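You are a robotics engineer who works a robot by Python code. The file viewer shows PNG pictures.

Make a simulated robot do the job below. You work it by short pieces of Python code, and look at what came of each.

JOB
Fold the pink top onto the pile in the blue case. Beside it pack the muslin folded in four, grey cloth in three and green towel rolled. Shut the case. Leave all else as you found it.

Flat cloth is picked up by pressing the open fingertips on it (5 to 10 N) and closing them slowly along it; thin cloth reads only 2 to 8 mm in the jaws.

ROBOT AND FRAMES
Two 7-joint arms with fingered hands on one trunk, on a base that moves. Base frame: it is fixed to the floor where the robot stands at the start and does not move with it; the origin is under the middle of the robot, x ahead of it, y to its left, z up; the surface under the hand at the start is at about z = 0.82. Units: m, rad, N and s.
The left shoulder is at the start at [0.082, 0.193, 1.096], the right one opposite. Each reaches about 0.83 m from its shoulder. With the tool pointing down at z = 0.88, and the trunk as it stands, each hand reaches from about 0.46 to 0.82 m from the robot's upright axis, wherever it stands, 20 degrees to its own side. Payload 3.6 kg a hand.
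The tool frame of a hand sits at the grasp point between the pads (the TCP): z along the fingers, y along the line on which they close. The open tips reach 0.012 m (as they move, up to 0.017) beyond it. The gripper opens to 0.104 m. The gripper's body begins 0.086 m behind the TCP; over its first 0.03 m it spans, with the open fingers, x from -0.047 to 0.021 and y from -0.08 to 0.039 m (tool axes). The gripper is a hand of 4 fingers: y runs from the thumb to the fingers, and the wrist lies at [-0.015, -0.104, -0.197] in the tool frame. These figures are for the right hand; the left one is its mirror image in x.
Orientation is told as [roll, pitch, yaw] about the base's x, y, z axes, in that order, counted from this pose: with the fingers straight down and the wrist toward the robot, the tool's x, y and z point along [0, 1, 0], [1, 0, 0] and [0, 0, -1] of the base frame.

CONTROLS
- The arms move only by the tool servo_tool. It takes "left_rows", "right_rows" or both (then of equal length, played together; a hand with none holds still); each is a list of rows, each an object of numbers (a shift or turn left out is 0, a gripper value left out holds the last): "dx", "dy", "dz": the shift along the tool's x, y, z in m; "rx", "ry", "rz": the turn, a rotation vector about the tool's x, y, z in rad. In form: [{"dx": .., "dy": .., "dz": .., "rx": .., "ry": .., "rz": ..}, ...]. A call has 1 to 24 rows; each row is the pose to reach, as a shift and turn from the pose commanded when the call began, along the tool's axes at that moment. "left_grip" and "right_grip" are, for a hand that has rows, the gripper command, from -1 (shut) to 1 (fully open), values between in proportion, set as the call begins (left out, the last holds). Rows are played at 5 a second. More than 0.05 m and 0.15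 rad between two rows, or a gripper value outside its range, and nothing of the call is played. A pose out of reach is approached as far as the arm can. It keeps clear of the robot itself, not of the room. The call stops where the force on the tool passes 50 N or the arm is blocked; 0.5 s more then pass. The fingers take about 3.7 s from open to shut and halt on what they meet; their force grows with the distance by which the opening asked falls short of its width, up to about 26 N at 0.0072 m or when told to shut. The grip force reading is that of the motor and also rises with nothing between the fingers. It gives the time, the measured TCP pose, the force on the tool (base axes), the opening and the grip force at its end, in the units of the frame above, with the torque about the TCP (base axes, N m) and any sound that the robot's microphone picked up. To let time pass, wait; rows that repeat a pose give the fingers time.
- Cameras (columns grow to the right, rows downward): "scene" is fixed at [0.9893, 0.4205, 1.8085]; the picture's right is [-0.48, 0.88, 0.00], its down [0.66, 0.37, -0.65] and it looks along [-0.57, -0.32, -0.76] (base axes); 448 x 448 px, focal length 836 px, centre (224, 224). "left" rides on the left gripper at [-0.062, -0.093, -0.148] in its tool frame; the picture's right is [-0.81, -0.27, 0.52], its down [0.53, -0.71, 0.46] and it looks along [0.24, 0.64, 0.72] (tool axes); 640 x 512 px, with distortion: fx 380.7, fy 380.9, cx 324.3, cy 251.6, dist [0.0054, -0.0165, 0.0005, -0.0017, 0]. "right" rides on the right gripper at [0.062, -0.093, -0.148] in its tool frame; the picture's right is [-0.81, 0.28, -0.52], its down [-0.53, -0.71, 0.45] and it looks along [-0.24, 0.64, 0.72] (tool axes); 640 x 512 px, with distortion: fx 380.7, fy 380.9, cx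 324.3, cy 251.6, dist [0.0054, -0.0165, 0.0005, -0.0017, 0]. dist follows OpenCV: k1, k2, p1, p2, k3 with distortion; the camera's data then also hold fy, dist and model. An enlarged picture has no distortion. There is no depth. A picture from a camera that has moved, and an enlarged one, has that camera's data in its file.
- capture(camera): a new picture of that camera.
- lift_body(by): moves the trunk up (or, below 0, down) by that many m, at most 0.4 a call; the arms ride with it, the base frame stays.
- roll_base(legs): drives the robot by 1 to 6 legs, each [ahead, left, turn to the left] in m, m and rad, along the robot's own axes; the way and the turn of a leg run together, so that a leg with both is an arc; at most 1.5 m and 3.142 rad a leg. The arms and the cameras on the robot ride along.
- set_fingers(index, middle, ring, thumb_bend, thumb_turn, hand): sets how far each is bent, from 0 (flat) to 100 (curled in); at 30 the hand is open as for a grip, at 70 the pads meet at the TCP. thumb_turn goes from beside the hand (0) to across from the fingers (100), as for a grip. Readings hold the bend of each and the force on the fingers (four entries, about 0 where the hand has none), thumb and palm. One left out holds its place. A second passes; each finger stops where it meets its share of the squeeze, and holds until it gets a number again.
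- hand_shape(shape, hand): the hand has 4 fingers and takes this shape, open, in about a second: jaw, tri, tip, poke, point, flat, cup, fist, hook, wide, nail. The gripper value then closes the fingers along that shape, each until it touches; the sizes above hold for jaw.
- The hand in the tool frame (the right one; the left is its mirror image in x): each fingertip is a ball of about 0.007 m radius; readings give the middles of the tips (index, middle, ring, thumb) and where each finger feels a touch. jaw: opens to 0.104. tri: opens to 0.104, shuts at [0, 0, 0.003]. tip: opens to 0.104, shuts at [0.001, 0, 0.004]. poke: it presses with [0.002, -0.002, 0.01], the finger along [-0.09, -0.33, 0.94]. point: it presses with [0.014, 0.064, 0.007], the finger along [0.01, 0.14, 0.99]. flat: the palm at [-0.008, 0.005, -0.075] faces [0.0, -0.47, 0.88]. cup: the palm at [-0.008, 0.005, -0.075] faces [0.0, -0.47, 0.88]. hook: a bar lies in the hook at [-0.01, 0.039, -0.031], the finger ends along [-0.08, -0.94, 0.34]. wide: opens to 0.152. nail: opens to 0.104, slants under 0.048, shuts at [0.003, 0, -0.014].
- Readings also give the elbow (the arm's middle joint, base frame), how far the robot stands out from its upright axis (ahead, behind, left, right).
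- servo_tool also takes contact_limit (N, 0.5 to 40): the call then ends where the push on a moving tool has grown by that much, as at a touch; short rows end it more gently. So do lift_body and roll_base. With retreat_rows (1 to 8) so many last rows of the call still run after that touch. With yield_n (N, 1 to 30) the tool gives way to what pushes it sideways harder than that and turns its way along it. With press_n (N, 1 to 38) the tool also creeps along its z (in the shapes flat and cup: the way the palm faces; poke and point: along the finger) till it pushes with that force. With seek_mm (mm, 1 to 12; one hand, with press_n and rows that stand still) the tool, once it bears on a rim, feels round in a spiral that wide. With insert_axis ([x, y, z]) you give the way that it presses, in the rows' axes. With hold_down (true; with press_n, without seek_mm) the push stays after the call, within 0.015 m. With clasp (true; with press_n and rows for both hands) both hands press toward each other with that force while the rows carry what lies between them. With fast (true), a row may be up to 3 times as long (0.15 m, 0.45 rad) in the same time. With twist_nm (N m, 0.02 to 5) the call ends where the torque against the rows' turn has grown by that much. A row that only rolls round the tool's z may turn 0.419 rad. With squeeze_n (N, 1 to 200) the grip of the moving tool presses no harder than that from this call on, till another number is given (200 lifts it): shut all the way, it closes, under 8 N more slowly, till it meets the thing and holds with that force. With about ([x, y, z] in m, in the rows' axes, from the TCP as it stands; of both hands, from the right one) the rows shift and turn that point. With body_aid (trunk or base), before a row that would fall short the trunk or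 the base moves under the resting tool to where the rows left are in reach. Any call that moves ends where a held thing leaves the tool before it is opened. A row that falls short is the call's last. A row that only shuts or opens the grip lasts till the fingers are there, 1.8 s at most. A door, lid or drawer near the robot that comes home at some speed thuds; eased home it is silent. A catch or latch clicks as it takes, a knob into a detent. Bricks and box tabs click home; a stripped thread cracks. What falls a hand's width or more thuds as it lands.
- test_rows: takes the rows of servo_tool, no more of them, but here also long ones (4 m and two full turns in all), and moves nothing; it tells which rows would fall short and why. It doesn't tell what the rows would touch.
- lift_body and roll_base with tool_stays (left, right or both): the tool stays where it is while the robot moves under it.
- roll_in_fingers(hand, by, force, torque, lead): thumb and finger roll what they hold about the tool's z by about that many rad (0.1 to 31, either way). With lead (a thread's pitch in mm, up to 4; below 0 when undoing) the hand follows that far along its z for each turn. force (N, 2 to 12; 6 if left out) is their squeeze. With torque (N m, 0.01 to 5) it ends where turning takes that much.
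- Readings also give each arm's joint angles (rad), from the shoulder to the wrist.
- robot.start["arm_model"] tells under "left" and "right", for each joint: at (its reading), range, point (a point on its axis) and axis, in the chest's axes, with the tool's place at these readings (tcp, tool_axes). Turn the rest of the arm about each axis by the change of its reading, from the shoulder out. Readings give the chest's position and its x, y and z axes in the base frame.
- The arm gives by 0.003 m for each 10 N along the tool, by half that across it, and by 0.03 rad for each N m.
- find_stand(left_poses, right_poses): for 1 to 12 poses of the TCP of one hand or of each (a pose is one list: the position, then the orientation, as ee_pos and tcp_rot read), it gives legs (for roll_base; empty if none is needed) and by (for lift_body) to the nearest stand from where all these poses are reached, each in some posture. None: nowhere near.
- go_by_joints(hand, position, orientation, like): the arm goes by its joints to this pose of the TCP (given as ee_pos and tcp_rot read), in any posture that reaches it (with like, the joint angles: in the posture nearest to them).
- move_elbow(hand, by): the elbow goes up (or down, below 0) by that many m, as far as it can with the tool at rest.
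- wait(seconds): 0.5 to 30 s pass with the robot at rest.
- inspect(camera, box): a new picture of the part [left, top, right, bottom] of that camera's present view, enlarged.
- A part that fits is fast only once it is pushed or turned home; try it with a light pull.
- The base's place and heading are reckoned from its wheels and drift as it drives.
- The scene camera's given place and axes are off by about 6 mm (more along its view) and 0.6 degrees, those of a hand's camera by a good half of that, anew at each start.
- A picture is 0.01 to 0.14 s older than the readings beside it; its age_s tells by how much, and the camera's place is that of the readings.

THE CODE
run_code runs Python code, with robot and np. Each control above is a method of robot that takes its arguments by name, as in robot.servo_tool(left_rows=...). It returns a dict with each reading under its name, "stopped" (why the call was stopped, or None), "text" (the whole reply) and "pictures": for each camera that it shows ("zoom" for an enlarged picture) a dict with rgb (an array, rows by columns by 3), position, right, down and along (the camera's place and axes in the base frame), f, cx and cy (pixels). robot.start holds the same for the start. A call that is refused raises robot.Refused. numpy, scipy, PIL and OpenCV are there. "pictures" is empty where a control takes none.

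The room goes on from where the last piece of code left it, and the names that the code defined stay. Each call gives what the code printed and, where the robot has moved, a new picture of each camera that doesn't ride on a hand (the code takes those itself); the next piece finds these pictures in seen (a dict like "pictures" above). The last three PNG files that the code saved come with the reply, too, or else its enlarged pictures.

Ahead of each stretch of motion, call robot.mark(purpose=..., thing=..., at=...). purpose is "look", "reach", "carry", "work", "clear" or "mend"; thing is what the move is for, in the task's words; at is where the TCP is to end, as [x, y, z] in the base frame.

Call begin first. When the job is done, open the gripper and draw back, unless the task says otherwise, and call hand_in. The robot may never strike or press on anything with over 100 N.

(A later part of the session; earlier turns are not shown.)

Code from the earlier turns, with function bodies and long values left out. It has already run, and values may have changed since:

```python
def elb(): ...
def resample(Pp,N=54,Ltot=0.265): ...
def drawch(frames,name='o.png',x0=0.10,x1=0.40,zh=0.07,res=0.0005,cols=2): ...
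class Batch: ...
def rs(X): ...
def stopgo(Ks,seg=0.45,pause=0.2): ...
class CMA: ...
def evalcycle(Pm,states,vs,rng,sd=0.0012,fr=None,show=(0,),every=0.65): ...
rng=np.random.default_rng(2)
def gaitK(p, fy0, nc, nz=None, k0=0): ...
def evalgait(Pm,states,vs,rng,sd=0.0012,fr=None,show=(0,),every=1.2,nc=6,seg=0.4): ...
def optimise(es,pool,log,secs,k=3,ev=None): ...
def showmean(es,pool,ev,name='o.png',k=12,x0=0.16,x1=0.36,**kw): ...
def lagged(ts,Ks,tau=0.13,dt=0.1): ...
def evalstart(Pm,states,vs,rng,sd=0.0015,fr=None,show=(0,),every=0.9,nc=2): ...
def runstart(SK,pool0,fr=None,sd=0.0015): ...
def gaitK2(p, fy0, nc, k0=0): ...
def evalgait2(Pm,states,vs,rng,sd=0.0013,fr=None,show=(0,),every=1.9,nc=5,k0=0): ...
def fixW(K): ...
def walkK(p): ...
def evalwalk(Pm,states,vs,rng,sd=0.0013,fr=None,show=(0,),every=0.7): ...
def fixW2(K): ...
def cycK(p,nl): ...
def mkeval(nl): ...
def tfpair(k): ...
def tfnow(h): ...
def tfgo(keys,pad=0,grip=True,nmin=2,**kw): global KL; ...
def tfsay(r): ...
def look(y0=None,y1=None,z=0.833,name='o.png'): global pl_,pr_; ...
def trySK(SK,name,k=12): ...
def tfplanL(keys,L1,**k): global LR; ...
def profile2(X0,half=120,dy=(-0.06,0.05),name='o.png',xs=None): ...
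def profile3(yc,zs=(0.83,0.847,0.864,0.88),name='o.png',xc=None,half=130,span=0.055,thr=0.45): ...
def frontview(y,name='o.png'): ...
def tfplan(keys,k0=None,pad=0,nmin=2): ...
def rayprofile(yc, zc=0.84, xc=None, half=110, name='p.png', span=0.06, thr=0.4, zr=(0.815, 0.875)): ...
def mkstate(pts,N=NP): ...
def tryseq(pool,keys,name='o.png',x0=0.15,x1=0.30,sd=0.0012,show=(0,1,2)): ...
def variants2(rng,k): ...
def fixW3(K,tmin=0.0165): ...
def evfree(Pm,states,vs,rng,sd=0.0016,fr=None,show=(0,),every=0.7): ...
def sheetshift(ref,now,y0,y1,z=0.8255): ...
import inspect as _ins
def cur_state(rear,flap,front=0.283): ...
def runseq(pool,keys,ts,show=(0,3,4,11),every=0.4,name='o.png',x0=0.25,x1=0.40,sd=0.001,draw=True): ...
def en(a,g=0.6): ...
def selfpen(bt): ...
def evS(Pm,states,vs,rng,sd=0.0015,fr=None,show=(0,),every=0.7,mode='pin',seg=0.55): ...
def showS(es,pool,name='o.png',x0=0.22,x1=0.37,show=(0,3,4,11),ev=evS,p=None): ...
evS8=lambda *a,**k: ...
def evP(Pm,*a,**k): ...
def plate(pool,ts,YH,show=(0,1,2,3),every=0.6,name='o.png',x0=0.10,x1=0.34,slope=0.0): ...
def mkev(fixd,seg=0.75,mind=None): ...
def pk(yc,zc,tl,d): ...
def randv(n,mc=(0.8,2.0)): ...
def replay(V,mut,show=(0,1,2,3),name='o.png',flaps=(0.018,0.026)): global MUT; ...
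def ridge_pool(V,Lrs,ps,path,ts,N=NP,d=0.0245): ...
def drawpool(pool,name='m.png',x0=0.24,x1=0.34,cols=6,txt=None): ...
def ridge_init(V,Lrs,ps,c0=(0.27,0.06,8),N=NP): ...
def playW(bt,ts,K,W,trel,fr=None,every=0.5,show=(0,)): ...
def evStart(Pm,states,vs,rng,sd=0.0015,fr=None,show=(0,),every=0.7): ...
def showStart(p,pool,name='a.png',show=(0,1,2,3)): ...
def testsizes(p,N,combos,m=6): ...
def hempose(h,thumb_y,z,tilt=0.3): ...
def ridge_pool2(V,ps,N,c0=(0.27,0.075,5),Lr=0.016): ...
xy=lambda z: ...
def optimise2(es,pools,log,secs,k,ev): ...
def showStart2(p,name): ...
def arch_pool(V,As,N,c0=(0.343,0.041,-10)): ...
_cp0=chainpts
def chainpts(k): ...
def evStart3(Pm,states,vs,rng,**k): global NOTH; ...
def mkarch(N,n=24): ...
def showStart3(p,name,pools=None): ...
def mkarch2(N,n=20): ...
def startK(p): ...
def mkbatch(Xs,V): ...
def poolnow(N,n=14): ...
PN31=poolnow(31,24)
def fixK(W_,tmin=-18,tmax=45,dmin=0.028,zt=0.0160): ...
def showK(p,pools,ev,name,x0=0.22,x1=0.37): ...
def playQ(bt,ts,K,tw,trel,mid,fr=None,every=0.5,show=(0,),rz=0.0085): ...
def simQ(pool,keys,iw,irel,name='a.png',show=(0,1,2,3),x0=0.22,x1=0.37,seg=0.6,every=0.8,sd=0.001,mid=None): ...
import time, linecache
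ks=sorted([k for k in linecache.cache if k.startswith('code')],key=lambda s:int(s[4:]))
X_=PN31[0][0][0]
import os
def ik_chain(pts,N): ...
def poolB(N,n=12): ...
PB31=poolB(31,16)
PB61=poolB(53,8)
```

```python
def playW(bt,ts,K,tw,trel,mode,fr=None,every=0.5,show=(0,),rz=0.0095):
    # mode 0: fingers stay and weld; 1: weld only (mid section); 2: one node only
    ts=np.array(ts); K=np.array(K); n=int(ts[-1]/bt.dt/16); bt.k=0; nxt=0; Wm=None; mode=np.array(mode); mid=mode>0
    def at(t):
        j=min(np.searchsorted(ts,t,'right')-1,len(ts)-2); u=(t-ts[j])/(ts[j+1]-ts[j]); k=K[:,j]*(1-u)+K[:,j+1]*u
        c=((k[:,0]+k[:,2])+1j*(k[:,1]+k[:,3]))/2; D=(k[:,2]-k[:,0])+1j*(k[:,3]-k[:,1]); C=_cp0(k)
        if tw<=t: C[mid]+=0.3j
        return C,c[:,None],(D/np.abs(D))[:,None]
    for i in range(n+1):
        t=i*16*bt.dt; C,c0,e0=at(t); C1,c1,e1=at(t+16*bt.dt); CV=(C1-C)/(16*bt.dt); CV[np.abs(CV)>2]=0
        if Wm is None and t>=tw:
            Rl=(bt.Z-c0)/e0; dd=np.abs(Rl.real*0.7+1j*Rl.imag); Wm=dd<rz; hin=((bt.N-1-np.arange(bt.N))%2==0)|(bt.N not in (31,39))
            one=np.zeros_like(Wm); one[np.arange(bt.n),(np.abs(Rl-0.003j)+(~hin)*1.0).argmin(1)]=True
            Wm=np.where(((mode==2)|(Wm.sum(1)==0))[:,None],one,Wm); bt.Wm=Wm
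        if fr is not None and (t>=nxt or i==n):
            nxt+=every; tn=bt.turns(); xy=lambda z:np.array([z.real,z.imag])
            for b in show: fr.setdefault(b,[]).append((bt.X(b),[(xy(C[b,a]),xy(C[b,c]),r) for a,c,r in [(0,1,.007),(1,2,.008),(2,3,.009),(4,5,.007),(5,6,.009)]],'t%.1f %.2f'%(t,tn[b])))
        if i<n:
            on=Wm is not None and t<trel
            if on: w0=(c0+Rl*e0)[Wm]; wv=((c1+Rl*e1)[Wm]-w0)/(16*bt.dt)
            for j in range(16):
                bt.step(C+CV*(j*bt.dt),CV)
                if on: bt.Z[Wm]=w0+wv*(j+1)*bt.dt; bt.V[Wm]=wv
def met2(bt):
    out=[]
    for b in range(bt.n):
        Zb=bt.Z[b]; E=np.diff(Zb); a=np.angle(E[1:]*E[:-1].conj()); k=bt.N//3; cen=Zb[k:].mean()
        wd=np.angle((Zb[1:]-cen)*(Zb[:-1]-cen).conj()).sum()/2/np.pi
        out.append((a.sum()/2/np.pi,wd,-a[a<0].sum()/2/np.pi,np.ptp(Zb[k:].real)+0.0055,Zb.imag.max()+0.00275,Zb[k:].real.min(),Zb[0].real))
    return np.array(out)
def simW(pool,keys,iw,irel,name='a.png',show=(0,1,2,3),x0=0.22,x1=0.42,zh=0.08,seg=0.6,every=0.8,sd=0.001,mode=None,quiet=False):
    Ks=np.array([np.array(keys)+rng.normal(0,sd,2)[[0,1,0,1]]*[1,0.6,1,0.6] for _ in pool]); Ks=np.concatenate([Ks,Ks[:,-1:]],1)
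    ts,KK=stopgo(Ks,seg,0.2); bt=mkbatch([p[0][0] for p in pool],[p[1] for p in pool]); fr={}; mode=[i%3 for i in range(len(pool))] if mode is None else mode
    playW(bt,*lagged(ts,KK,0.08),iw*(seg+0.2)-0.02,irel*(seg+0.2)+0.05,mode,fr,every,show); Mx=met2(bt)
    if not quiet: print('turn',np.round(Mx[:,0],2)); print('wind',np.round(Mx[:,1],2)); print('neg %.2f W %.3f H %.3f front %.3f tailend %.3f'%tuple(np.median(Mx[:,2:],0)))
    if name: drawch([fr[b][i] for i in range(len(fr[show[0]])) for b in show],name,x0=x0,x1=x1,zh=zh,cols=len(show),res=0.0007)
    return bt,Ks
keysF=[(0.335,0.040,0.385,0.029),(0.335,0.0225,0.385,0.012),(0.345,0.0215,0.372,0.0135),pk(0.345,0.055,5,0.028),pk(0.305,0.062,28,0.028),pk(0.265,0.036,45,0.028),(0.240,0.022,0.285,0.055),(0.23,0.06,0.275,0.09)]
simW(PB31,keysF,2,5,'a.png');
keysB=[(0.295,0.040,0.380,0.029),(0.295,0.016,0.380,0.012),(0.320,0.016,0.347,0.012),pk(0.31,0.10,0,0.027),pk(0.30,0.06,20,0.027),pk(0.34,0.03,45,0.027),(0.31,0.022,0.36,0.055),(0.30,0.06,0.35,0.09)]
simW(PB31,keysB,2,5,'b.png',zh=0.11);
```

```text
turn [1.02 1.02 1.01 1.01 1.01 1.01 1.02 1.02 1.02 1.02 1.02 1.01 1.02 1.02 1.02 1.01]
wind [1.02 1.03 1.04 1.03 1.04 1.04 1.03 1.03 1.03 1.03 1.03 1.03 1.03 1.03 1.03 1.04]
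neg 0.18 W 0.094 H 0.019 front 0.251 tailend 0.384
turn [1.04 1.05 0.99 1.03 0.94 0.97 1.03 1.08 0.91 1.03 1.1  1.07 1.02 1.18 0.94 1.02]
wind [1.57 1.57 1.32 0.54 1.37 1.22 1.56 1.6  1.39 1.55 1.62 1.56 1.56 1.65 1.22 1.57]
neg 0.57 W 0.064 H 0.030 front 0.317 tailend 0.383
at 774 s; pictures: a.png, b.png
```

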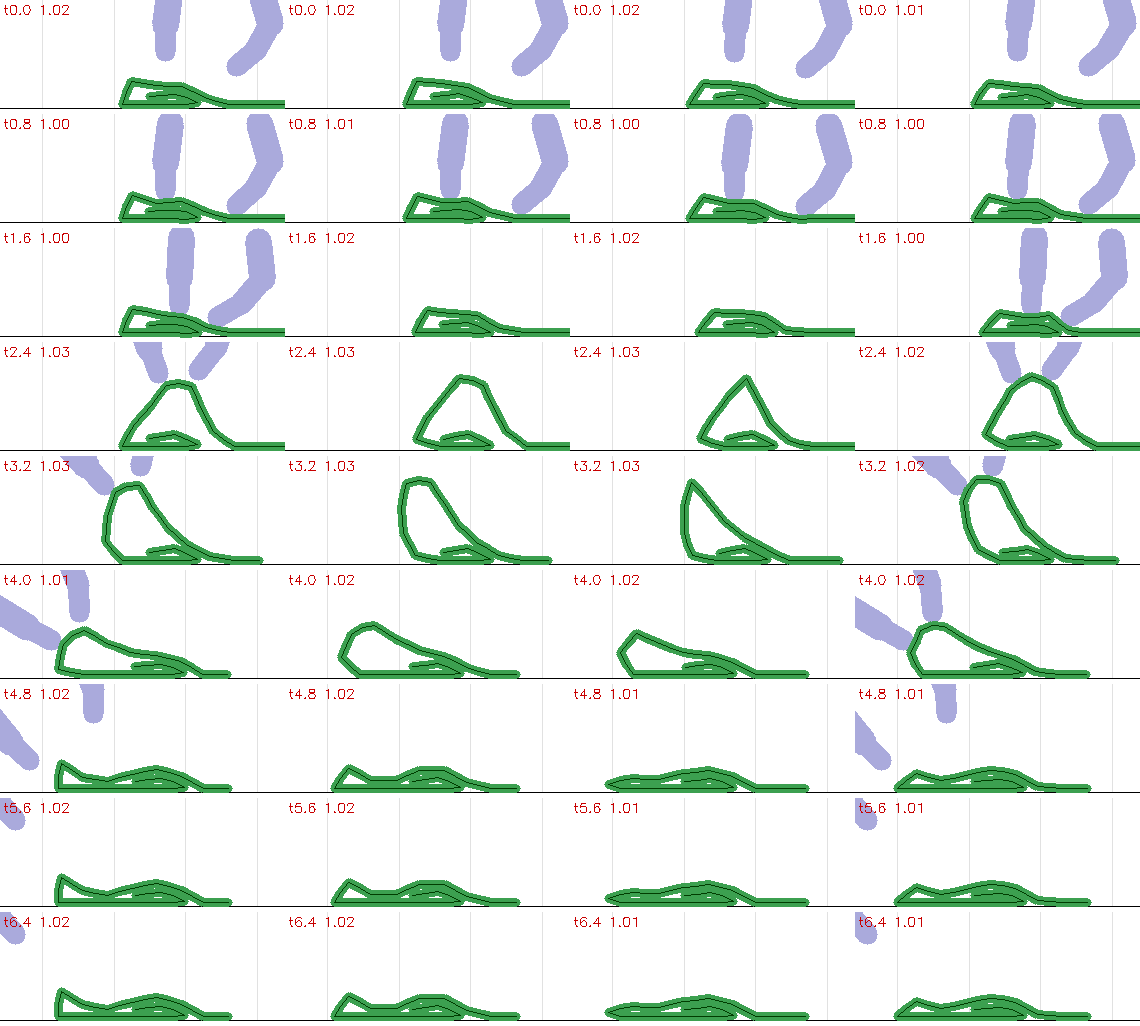

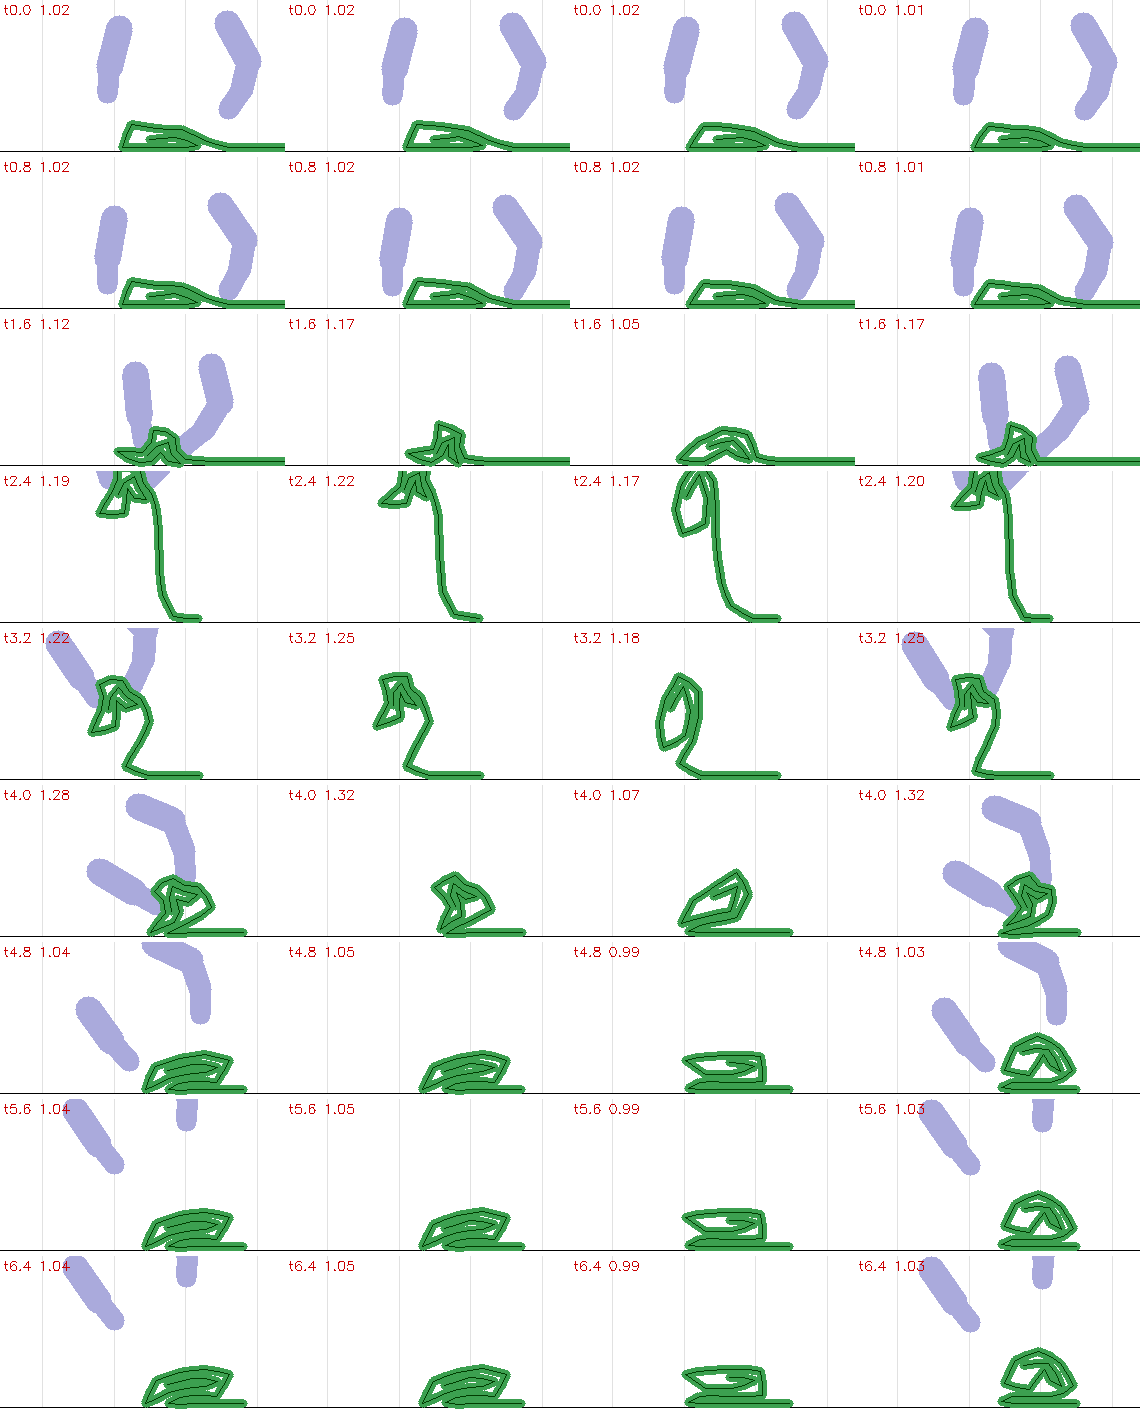

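```python
def flipkeys(ty,tz,fy,fz,cy,cz,ct,d=0.026,lift=0.062,back=0.085,ze=0.030):
    return [(ty,0.04,fy,0.04+fz-tz),(ty,tz,fy,fz),pk(cy,cz,ct,d),pk(cy-0.005,lift,12,d),pk(cy-back*0.55,lift*0.88,35,d),pk(cy-back,ze,46,d),pk(cy-back-0.004,ze+0.012,46,0.05),pk(cy-back-0.01,0.075,46,0.055)]
simW(PB31,flipkeys(0.315,0.017,0.378,0.0115,0.345,0.0145,-8),2,5,'a.png',show=(0,1,2,4));
simW(PB61,flipkeys(0.315,0.017,0.378,0.0115,0.345,0.0145,-8),2,5,'b.png',show=(0,1,2,4));
```

```text
turn [1.5  1.   1.02 1.51 1.   0.97 1.5  1.13 1.02 1.5  1.14 0.97 1.5  1.5  0.97 1.26]
wind [1.79 0.53 1.04 1.84 0.52 0.53 1.8  1.58 1.04 1.83 1.59 0.52 1.77 1.71 0.52 1.66]
neg 0.16 W 0.059 H 0.026 front 0.245 tailend 0.377
turn [1.5  1.   0.99 1.49 1.51 0.99 1.48 0.99]
wind [1.58 0.51 0.51 1.59 1.65 0.51 1.58 0.52]
neg 0.16 W 0.065 H 0.023 front 0.242 tailend 0.389
at 774 s; pictures: a.png, b.png
```

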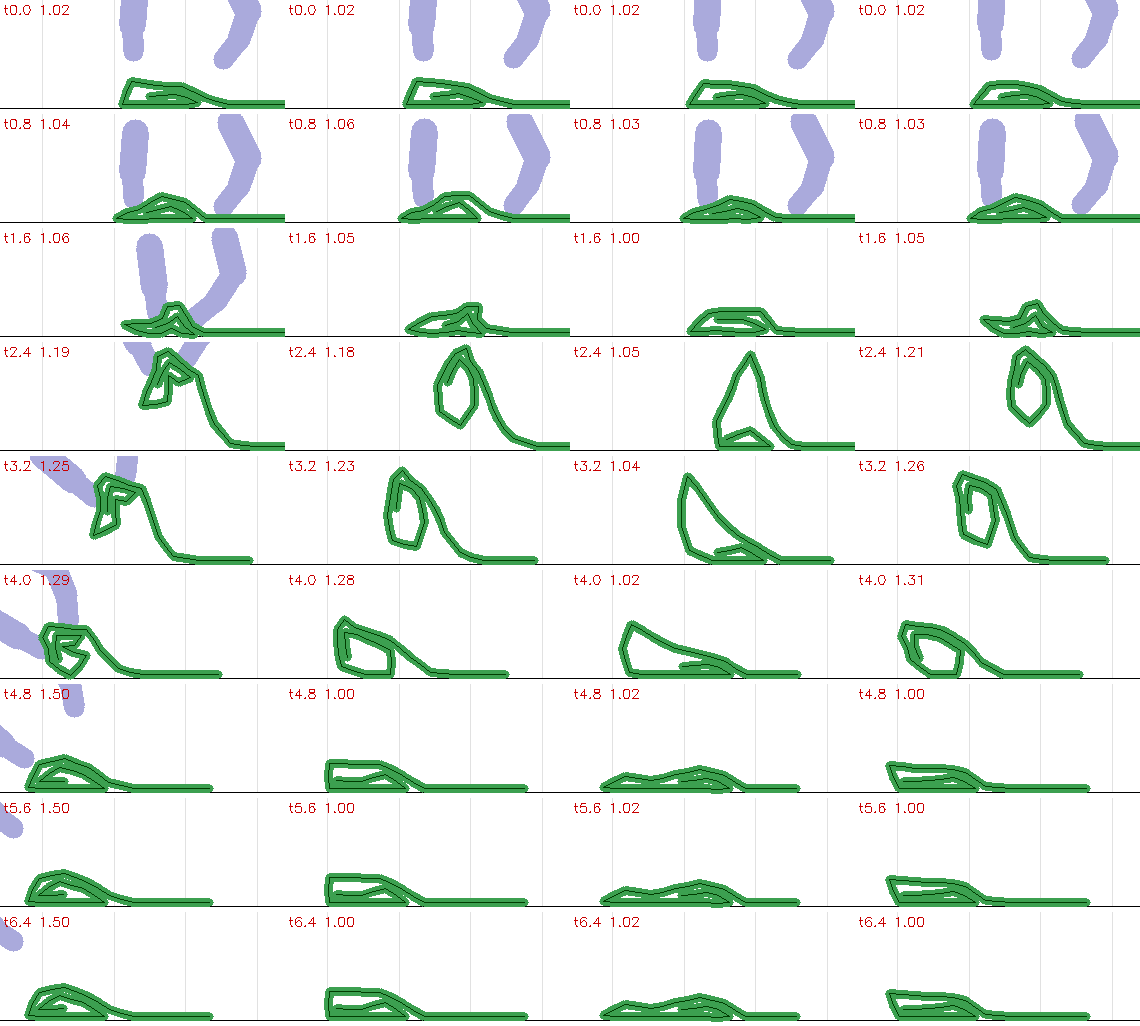

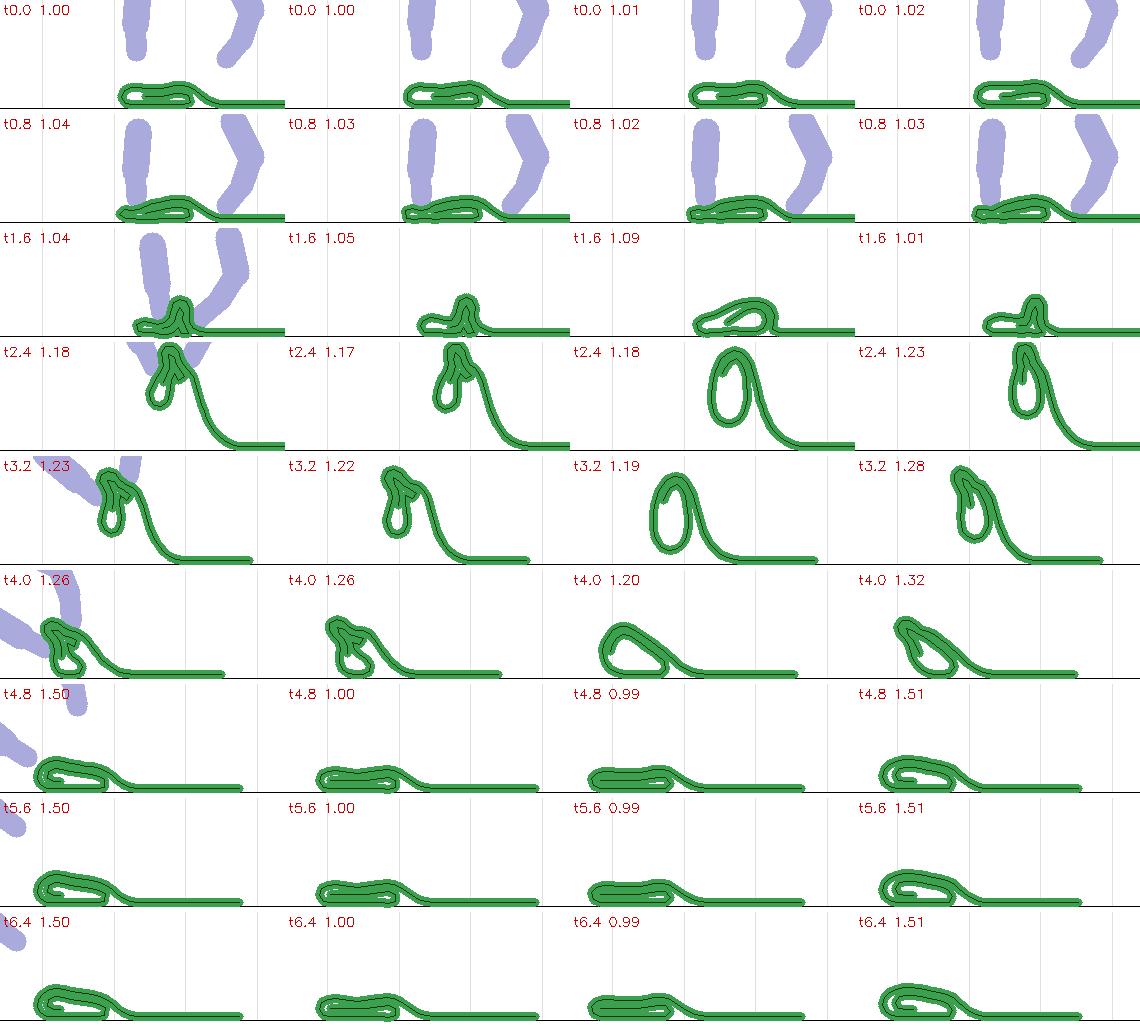

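```python
def P1(bt):
    # length of the innermost turn: from the inner tip to the nearest point on the next layer
    out=[]
    for b in range(bt.n):
        Zb=bt.Z[b]; s=np.arange(bt.N)*bt.ds; q=np.linspace(0,0.265,266); Zi=np.interp(q,s,Zb.real)+1j*np.interp(q,s,Zb.imag); Ti=np.gradient(Zi); Ti/=np.abs(Ti)
        v=[]
        for j in (262,255,248):
            k=np.arange(0,j-70); d=np.abs(Zi[k]-Zi[j])+0.02*(1-(Ti[k]*Ti[j].conj()).real)+0.05*(((Zi[k]-Zi[j])*Ti[j].conj()).imag>0); v.append(j-k[d.argmin()])
        out.append(np.median(v))
    return np.array(out)
def simF(pool,keys,**k):
    bt,_=simW(pool,keys,99,99,**k); print('P1',P1(bt)); return bt
bt0=mkbatch([p[0][0] for p in PB31],[p[1] for p in PB31]); print(P1(bt0)); bt0=mkbatch([p[0][0] for p in PB61],[p[1] for p in PB61]); print(P1(bt0))
kT=[(0.292,0.04,0.378,0.04),(0.292,0.011,0.378,0.0115),(0.308,0.011,0.370,0.0115),(0.316,0.011,0.366,0.0115),(0.312,0.011,0.385,0.0115),(0.312,0.011,0.398,0.0115),(0.30,0.045,0.40,0.045)]
simF(PB31,kT,name='a.png',x0=0.27,x1=0.47,zh=0.06); simF(PB61,kT,name='b.png',x0=0.27,x1=0.47,zh=0.06);
```

```text
[119. 119. 116. 116. 114. 116. 120. 120. 116. 116. 120. 112. 117. 118. 113. 116.]
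[107. 112. 112. 107. 109. 109. 106. 109.]
turn [1.02 1.02 1.02 1.02 1.02 1.02 1.02 1.02 1.02 1.01 1.02 1.02 1.02 1.02 1.02 1.02]
wind [1.5  1.5  1.5  1.5  1.5  1.5  1.5  1.5  1.5  1.49 1.5  1.5  1.5  1.5  1.5  1.5 ]
neg 0.09 W 0.087 H 0.020 front 0.314 tailend 0.485
P1 [111. 110. 110. 110. 111. 110. 110. 110. 110. 110. 111. 112. 111. 110. 112. 110.]
turn [1.01 1.   1.   1.04 1.02 1.03 1.04 1.05]
wind [1.5  1.51 1.51 1.51 1.51 1.51 1.51 1.52]
neg 0.15 W 0.091 H 0.020 front 0.323 tailend 0.495
P1 [106. 112. 112. 106. 108. 108. 105. 108.]
at 774 s; pictures: a.png, b.png
```

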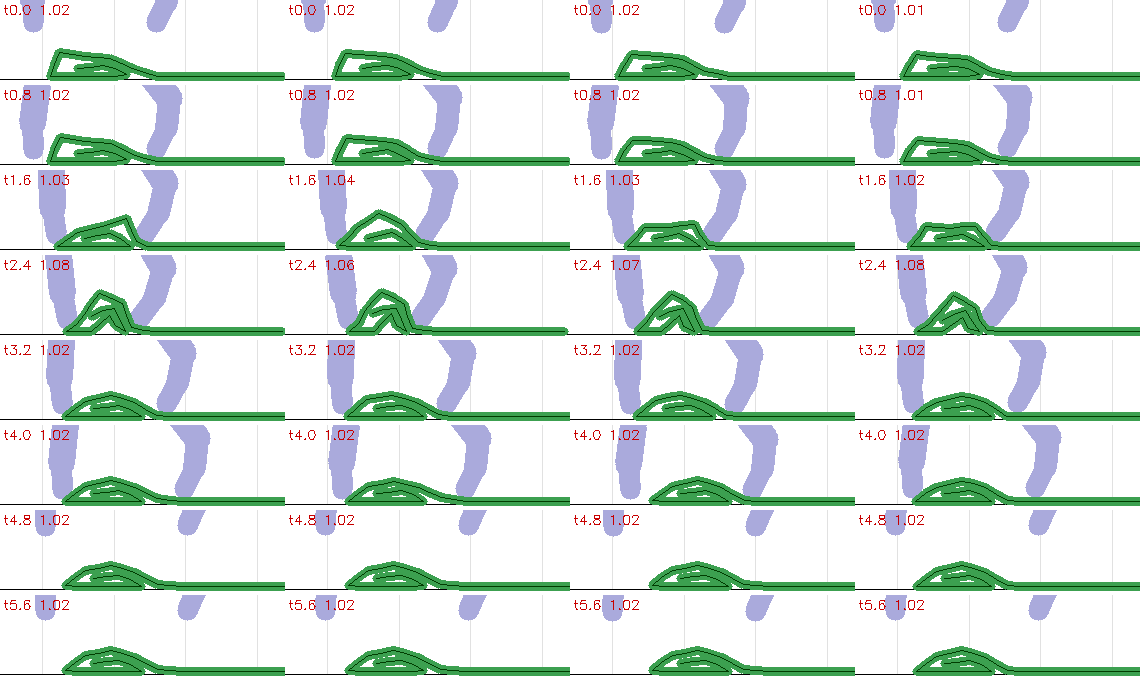

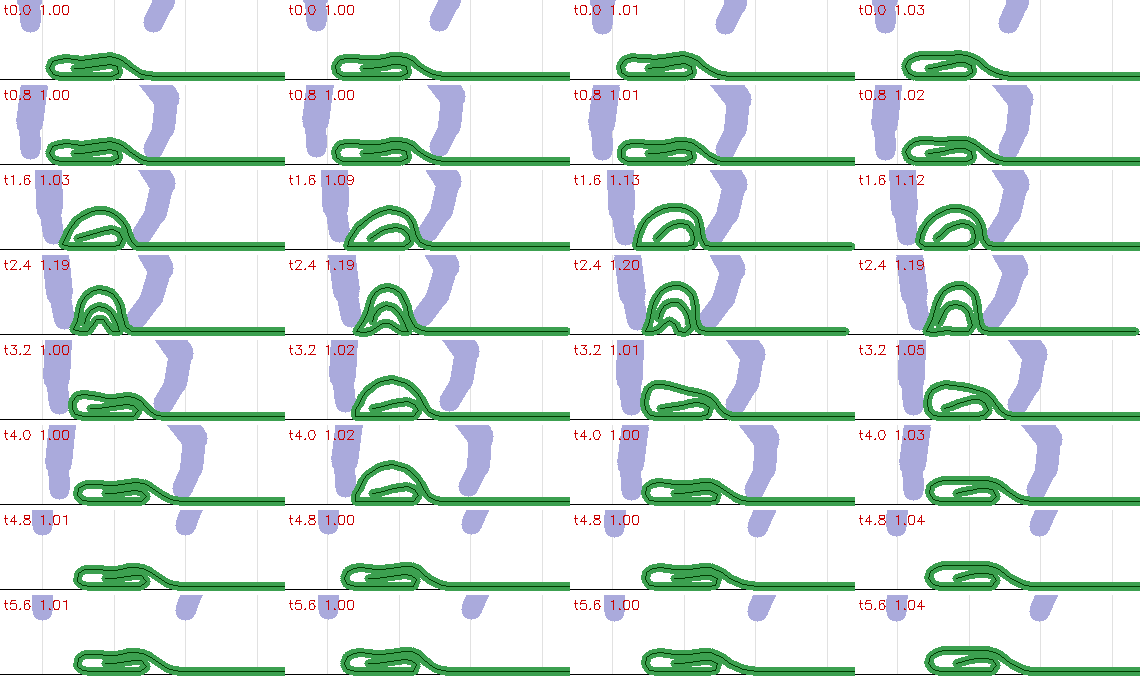

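```python
def bkeys(ty,tz,fy,fz,cy,cz,ct,d=0.026,y1=0.27,y2=0.335,z2=0.05,t2=10,y3=0.305,z3=0.032,t3=46):
    return [(ty,0.04,fy,0.04+fz-tz),(ty,tz,fy,fz),pk(cy,cz,ct,d),pk(0.32,0.10,0,d),pk(y1,0.135,0,d),pk(y1+0.01,0.105,0,d),pk(y2,z2,t2,d),pk(y3,z3,t3,d),pk(y3-0.004,z3+0.012,t3,0.05),pk(y3-0.01,0.075,t3,0.055)]
t0=time.time()
bt,_=simW(PB31,bkeys(0.292,0.011,0.376,0.0115,0.345,0.0115,0),2,7,'a.png',show=(0,1,2,3),x0=0.2,x1=0.40,zh=0.075); print(P1(bt),time.time()-t0)
bt,_=simW(PB31,bkeys(0.312,0.017,0.376,0.0115,0.350,0.0145,-8),2,7,'b.png',show=(0,1,2,4),x0=0.2,x1=0.40,zh=0.075); print(P1(bt))
```

```text
turn [ 1.51  1.52  0.5   1.58  1.51  0.5   1.02  0.98  1.01  1.51  1.   -0.    1.53  1.5   0.49  1.52]
wind [1.97 0.96 0.02 2.   0.97 0.02 1.94 1.85 1.95 1.96 1.88 0.35 1.98 1.94 1.01 1.97]
neg 0.29 W 0.071 H 0.026 front 0.289 tailend 0.285
[119. 121. 114. 120. 128. 114. 103. 123. 106. 115. 119. 210. 114. 140. 114. 118.] 3.4182944297790527
turn [1.47 1.61 1.01 1.62 1.61 1.5  1.98 1.02 1.02 1.97 1.02 0.97 0.97 1.11 1.52 1.5 ]
wind [1.96 1.97 1.95 1.96 1.97 0.97 2.15 1.95 1.04 2.2  1.95 1.83 0.87 1.81 1.97 0.97]
neg 0.41 W 0.063 H 0.032 front 0.297 tailend 0.289
[ 96. 120. 105. 118. 120. 124.  96. 105. 255.  87. 107. 101. 118. 120. 109. 124.]
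at 774 s; pictures: a.png, b.png
```

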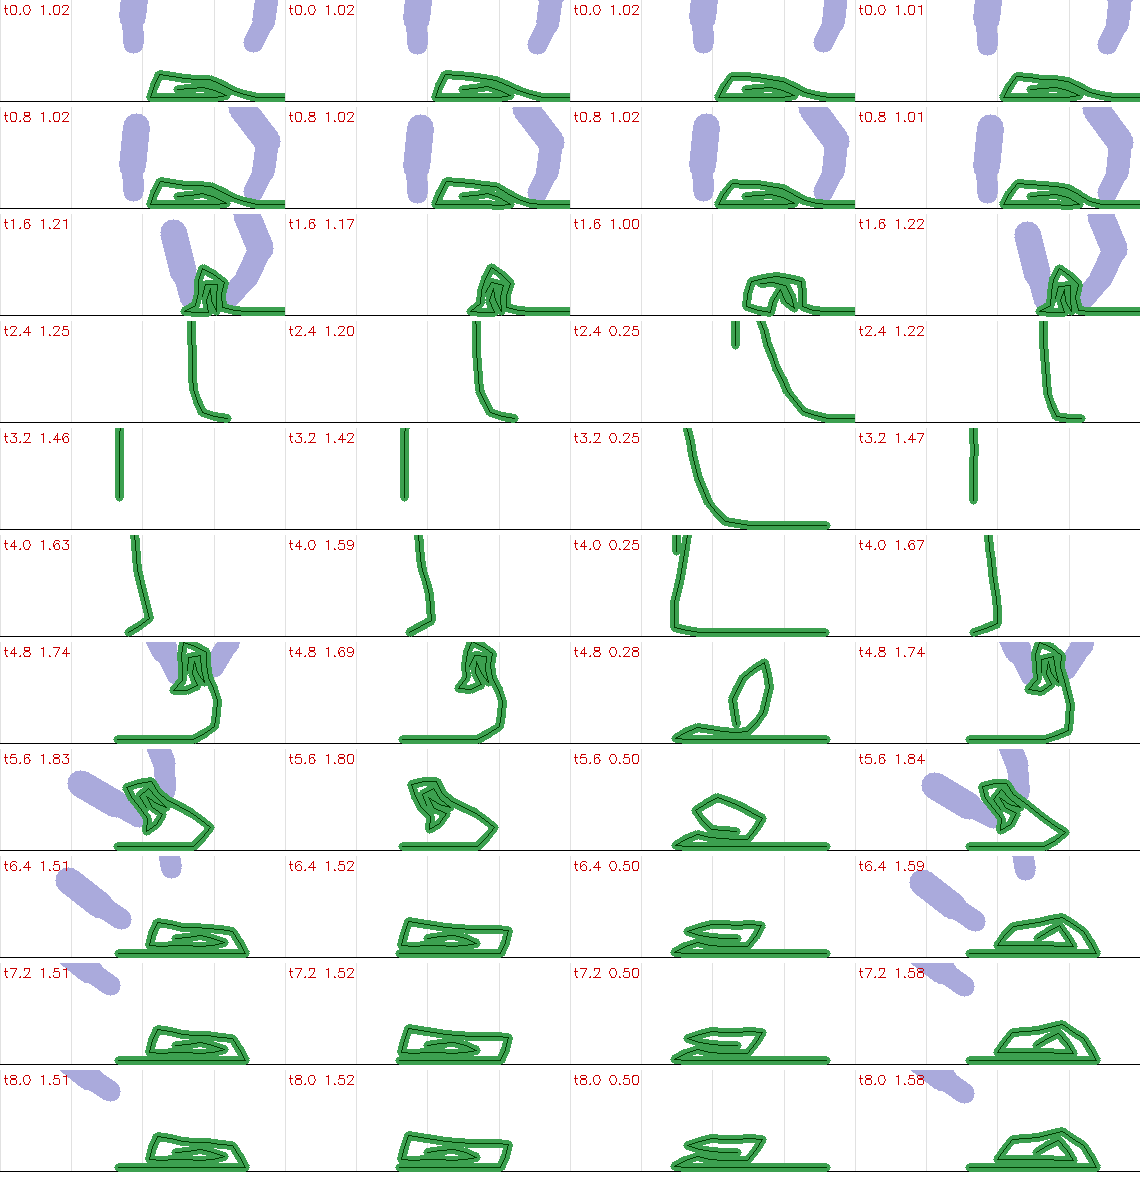

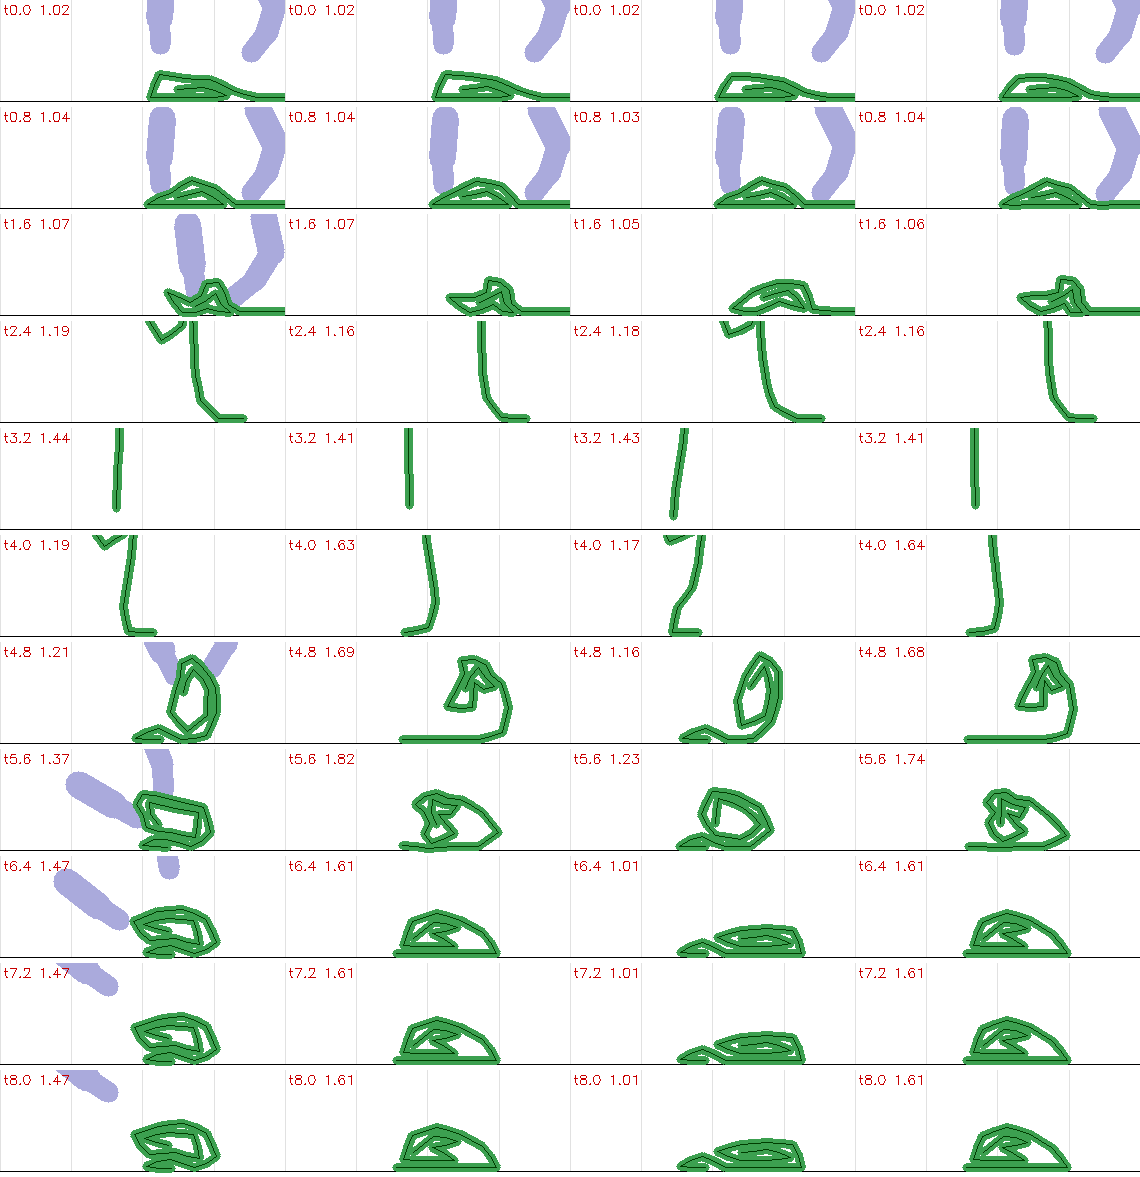

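```python
def bkeys2(p,d=0.026):
    ty,tz,fy,cy,cz,ct,y2,z2,t2,y3,z3,t3,y4,z4,t4=p
    ty=min(ty,0.345); tz=np.clip(tz,0.010,0.0175) if ty>0.297 else max(tz,0.010); fy=np.clip(fy,0.368,0.39); fz=0.0115; ct=np.clip(ct,-10,15); cz=np.clip(cz,0.0115+abs(np.sin(np.radians(ct)))*d/2,0.02)
    t2,t3,t4=np.clip([t2,t3,t4],-10,48); z2=max(z2,0.03); z3=max(z3,0.026); z4=max(z4,0.024)
    y1=0.255
    return [(ty,0.04,fy,0.04+fz-tz),(ty,tz,fy,fz),pk(cy,cz,ct,d),pk(cy-0.02,0.09,0,d),pk(y1-0.02,0.14,0,d),pk(y1+0.035,0.085,0,d),pk(y2,z2,t2,d),pk(y3,z3,t3,d),pk(y4,z4,t4,d),pk(y4-0.002,z4+0.012,t4,0.05),pk(y4-0.008,0.075,t4,0.055)]
def score2(bt):
    Mx=met2(bt); W=np.ptp(bt.Z.real,axis=1)+0.0055
    return np.clip(Mx[:,0],0,2.05)-1.0*np.clip(Mx[:,2]-0.1,0,1)-8*np.clip(W-0.058,0,0.08),Mx,W
def evB(Pm,states,vs,rng_,keyf=None,iw=2,irel=8,seg=0.5,sd=0.0015):
    keyf=keyf or bkeys2; Xs=[];Ks=[];V=[];mode=[]; nz=[rng_.normal(0,sd,2)[[0,1,0,1]]*[1.5,0.6,1.5,0.6] for _ in vs]
    for p in Pm:
        k=np.array(keyf(p))
        for i,((X,_,_),v,z) in enumerate(zip(states,vs,nz)): Xs.append(X); Ks.append(k+z); V.append(v); mode.append([0,1,0,1,1,2][i%6])
    Ks=np.array(Ks); Ks=np.concatenate([Ks,Ks[:,-1:]],1); ts,KK=stopgo(Ks,seg,0.1); bt=mkbatch(Xs,V)
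    playW(bt,*lagged(ts,KK,0.08),iw*(seg+0.1)-0.02,irel*(seg+0.1)+0.05,mode); sc,Mx,W=score2(bt)
    return sc.reshape(len(Pm),-1),Mx,bt,Ks
PB31=poolB(31,30); PB53=poolB(53,12)
sg=[0.008,0.002,0.004,0.005,0.002,5,0.01,0.006,12,0.01,0.005,10,0.01,0.004,8]
xa=[0.315,0.016,0.376,0.350,0.0145,-6,0.315,0.060,20,0.295,0.045,42,0.275,0.03,46]
esA=CMA(xa,sg,20,1); lgA=[]; optimise2(esA,[PB31],lgA,240,6,evB); print(np.round(esA.mean(),4))
```

```text
35 0.64 [(1.6, 1.92), (1.79, 1.93), (1.69, 1.94), (1.68, 1.93), (1.54, 1.73), (1.79, 1.94)]
[ 0.3181  0.0166  0.3716  0.3587  0.0136 -6.1336  0.2994  0.0604 -9.5842  0.3235  0.0506 46.099   0.2543  0.0198 45.8238]
at 774 s; pictures: none, as the robot has not moved
```

```python
optimise2(esA,[PB31],lgA,270,6,evB); print(np.round(esA.mean(),4)); print(lgA[::4])
bt,_=simW(PB31[:18],bkeys2(esA.mean()),2,8,'a.png',show=(0,1,2,3),x0=0.2,x1=0.40,zh=0.075); print(P1(bt))
```

```text
71 0.53 [(1.84, 1.95), (1.67, 1.79), (1.56, 1.84), (1.72, 1.93), (1.67, 1.93), (1.52, 1.69)]
[ 0.3133  0.0165  0.3759  0.3559  0.0145 -8.3063  0.3157  0.0645  6.4202  0.319   0.0498 42.1519  0.2686  0.0235 48.1985]
[(1.38, 1.69), (1.55, 1.82), (1.5, 1.7), (1.59, 1.92), (1.5, 1.73), (1.67, 1.93), (1.68, 1.93), (1.66, 1.93), (1.68, 1.93), (1.67, 1.94), (1.7, 1.95), (1.4, 1.57), (1.68, 1.94), (1.65, 1.78), (1.63, 1.71), (1.68, 1.94), (1.7, 1.93), (1.72, 1.93)]
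turn [2.01 2.01 2.01 2.01 2.01 1.51 2.01 2.01 1.51 2.01 2.   1.51 2.01 1.61 0.51 2.01 2.01 1.51]
wind [ 2.18  2.17  2.17  2.21  2.22  1.97  2.21  2.21  1.97  2.21  2.17  1.97  2.2   1.98 -0.03  2.19  2.18  1.97]
neg 0.01 W 0.058 H 0.031 front 0.258 tailend 0.256
[ 97.  99.  99.  96.  97. 105.  96.  96. 106. 100.  98. 106.  98. 123. 115.  97.  97. 105.]
at 774 s; pictures: a.png
```

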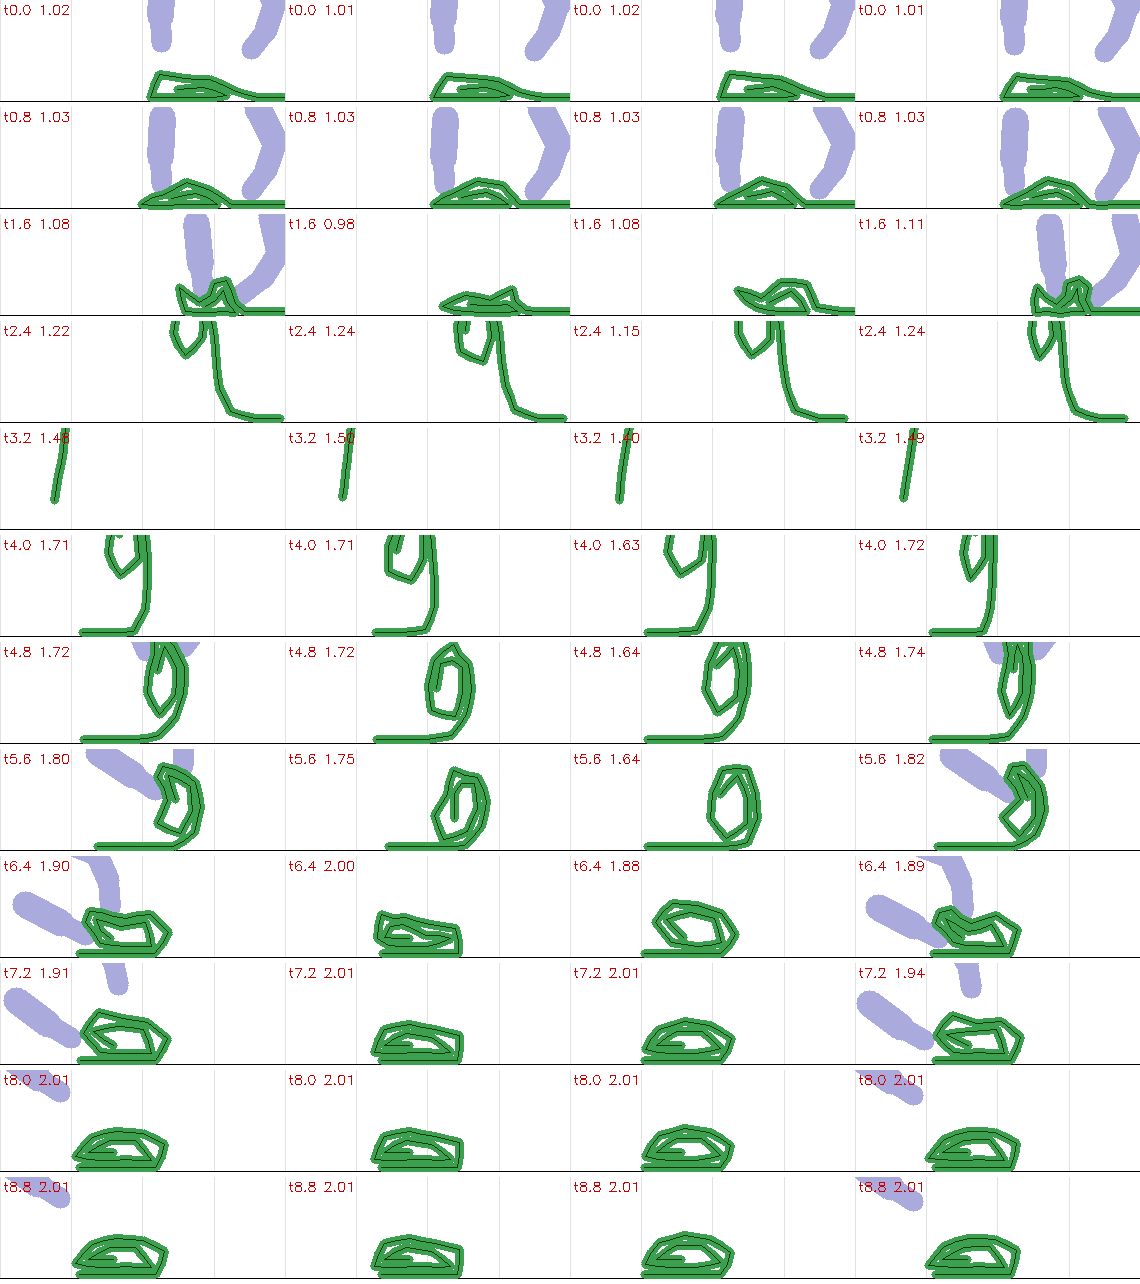

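```python
xo=esA.mean().copy()
for nm,pool in (('31',PB31[:18]),('53',PB53)):
    for lab,ch,d in [('base',{},0.026),('d22',{3:0.358},0.022),('ty.305',{0:0.305},0.026),('ty.32',{0:0.322},0.026),('tz.014',{1:0.0145,4:0.0135},0.026),('cy.350',{3:0.350},0.026),('cy.362',{3:0.362},0.026),('fy.382',{2:0.382,3:0.360},0.026),('fy.37',{2:0.370,3:0.354},0.026)]:
        p=xo.copy()
        for i,v in ch.items(): p[i]=v
        bt,_=simW(pool,bkeys2(p,d),2,8,None,quiet=True,seg=0.5); sc,Mx,W=score2(bt); m=np.arange(len(pool))%3
        print(nm,lab,'turn by mode',[np.round(Mx[m==j,0],1).tolist() for j in range(3)],'P1',np.median(P1(bt)),'W %.3f'%np.median(W))
bt,_=simW(PB53,bkeys2(xo),2,8,'a.png',show=(0,1,3,4),x0=0.2,x1=0.40,zh=0.075)
```

```text
31 base turn by mode [[2.0, 2.0, 2.0, 2.0, 2.0, 2.0], [2.0, 2.0, 2.0, 2.0, 2.0, 2.0], [1.9, 1.5, 1.5, 1.5, 2.0, 2.0]] P1 97.0 W 0.068
31 d22 turn by mode [[2.0, 2.0, 2.0, 2.0, 2.0, 2.0], [2.0, 2.0, 2.0, 2.0, 2.0, 2.0], [2.0, 1.9, 2.0, 1.9, 2.0, 2.0]] P1 97.0 W 0.068
31 ty.305 turn by mode [[2.0, 2.0, 2.0, 2.0, 2.0, 2.0], [2.0, 2.0, 2.0, 1.5, 1.6, 2.0], [1.9, 1.5, 2.0, 1.5, 1.5, 1.5]] P1 98.0 W 0.076
31 ty.32 turn by mode [[2.0, 2.0, 2.0, 2.0, 2.0, 2.0], [2.0, 2.0, 2.0, 2.0, 2.0, 2.0], [1.0, 2.0, 1.0, 1.0, 2.0, 1.0]] P1 100.0 W 0.065
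31 tz.014 turn by mode [[2.0, 2.0, 1.5, 2.0, 2.0, 2.0], [2.0, 2.0, 1.6, 2.0, 1.5, 1.5], [2.0, 1.5, 1.5, 1.5, 2.0, 1.5]] P1 99.0 W 0.073
31 cy.350 turn by mode [[2.0, 2.0, 2.0, 2.0, 2.0, 2.0], [2.0, 2.0, 2.0, 2.0, 2.0, 2.0], [1.9, 1.5, 1.5, 1.5, 1.4, 2.0]] P1 97.0 W 0.070
31 cy.362 turn by mode [[2.0, 2.0, 1.5, 2.0, 2.0, 2.0], [2.0, 2.0, 2.0, 2.0, 1.5, 2.0], [0.5, 0.5, 2.0, 1.5, 1.5, 1.9]] P1 98.5 W 0.068
31 fy.382 turn by mode [[2.0, 2.0, 2.0, 2.0, 2.0, 2.0], [2.0, 2.0, 2.0, 2.0, 2.0, 2.0], [2.0, 2.0, 1.5, 2.0, 1.5, 2.0]] P1 97.0 W 0.069
31 fy.37 turn by mode [[2.0, 2.0, 2.0, 2.0, 2.0, 2.0], [2.0, 2.0, 2.0, 2.0, 1.6, 1.5], [2.0, 1.5, 2.0, 1.5, 1.5, 1.5]] P1 98.0 W 0.067
53 base turn by mode [[1.5, 1.0, 1.0, 1.5], [1.5, 1.5, 1.5, 1.0], [1.5, 1.5, 1.5, 1.5]] P1 114.5 W 0.096
53 d22 turn by mode [[1.5, 1.0, 1.0, 1.5], [1.5, 1.5, 1.5, 1.0], [1.5, 1.5, 1.5, 1.5]] P1 115.5 W 0.096
53 ty.305 turn by mode [[1.5, 1.0, 1.0, 1.5], [1.5, 1.5, 1.5, 1.5], [1.5, 1.5, 1.5, 1.5]] P1 113.5 W 0.099
53 ty.32 turn by mode [[1.5, 1.0, 1.5, 1.5], [1.5, 1.5, 1.5, 0.7], [1.5, 1.5, 1.5, 1.5]] P1 112.5 W 0.103
53 tz.014 turn by mode [[1.5, 1.0, 1.0, 1.5], [1.5, 1.5, 1.5, 1.0], [1.5, 1.5, 1.5, 1.5]] P1 119.0 W 0.094
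53 cy.350 turn by mode [[1.5, 1.0, 1.0, 1.5], [1.5, 1.5, 1.5, 1.0], [1.5, 1.5, 1.5, 1.5]] P1 114.5 W 0.096
53 cy.362 turn by mode [[1.5, 1.0, 1.0, 1.5], [1.5, 1.5, 1.5, 1.0], [1.5, 1.5, 1.5, 1.5]] P1 116.0 W 0.096
53 fy.382 turn by mode [[1.5, 1.0, 1.0, 1.5], [1.5, 1.5, 1.5, 1.0], [1.5, 1.5, 1.5, 1.5]] P1 117.0 W 0.095
53 fy.37 turn by mode [[1.5, 1.0, 1.0, 1.5], [1.5, 1.5, 1.5, 1.0], [1.5, 1.5, 1.5, 1.5]] P1 113.0 W 0.102
turn [1.5  1.52 1.5  1.   1.52 1.5  1.   1.5  1.5  1.51 1.   1.5 ]
wind [1.98 1.98 0.97 1.47 1.98 1.98 1.44 1.98 0.98 1.98 1.09 1.98]
neg 0.09 W 0.067 H 0.026 front 0.279 tailend 0.248
at 774 s; pictures: a.png
```

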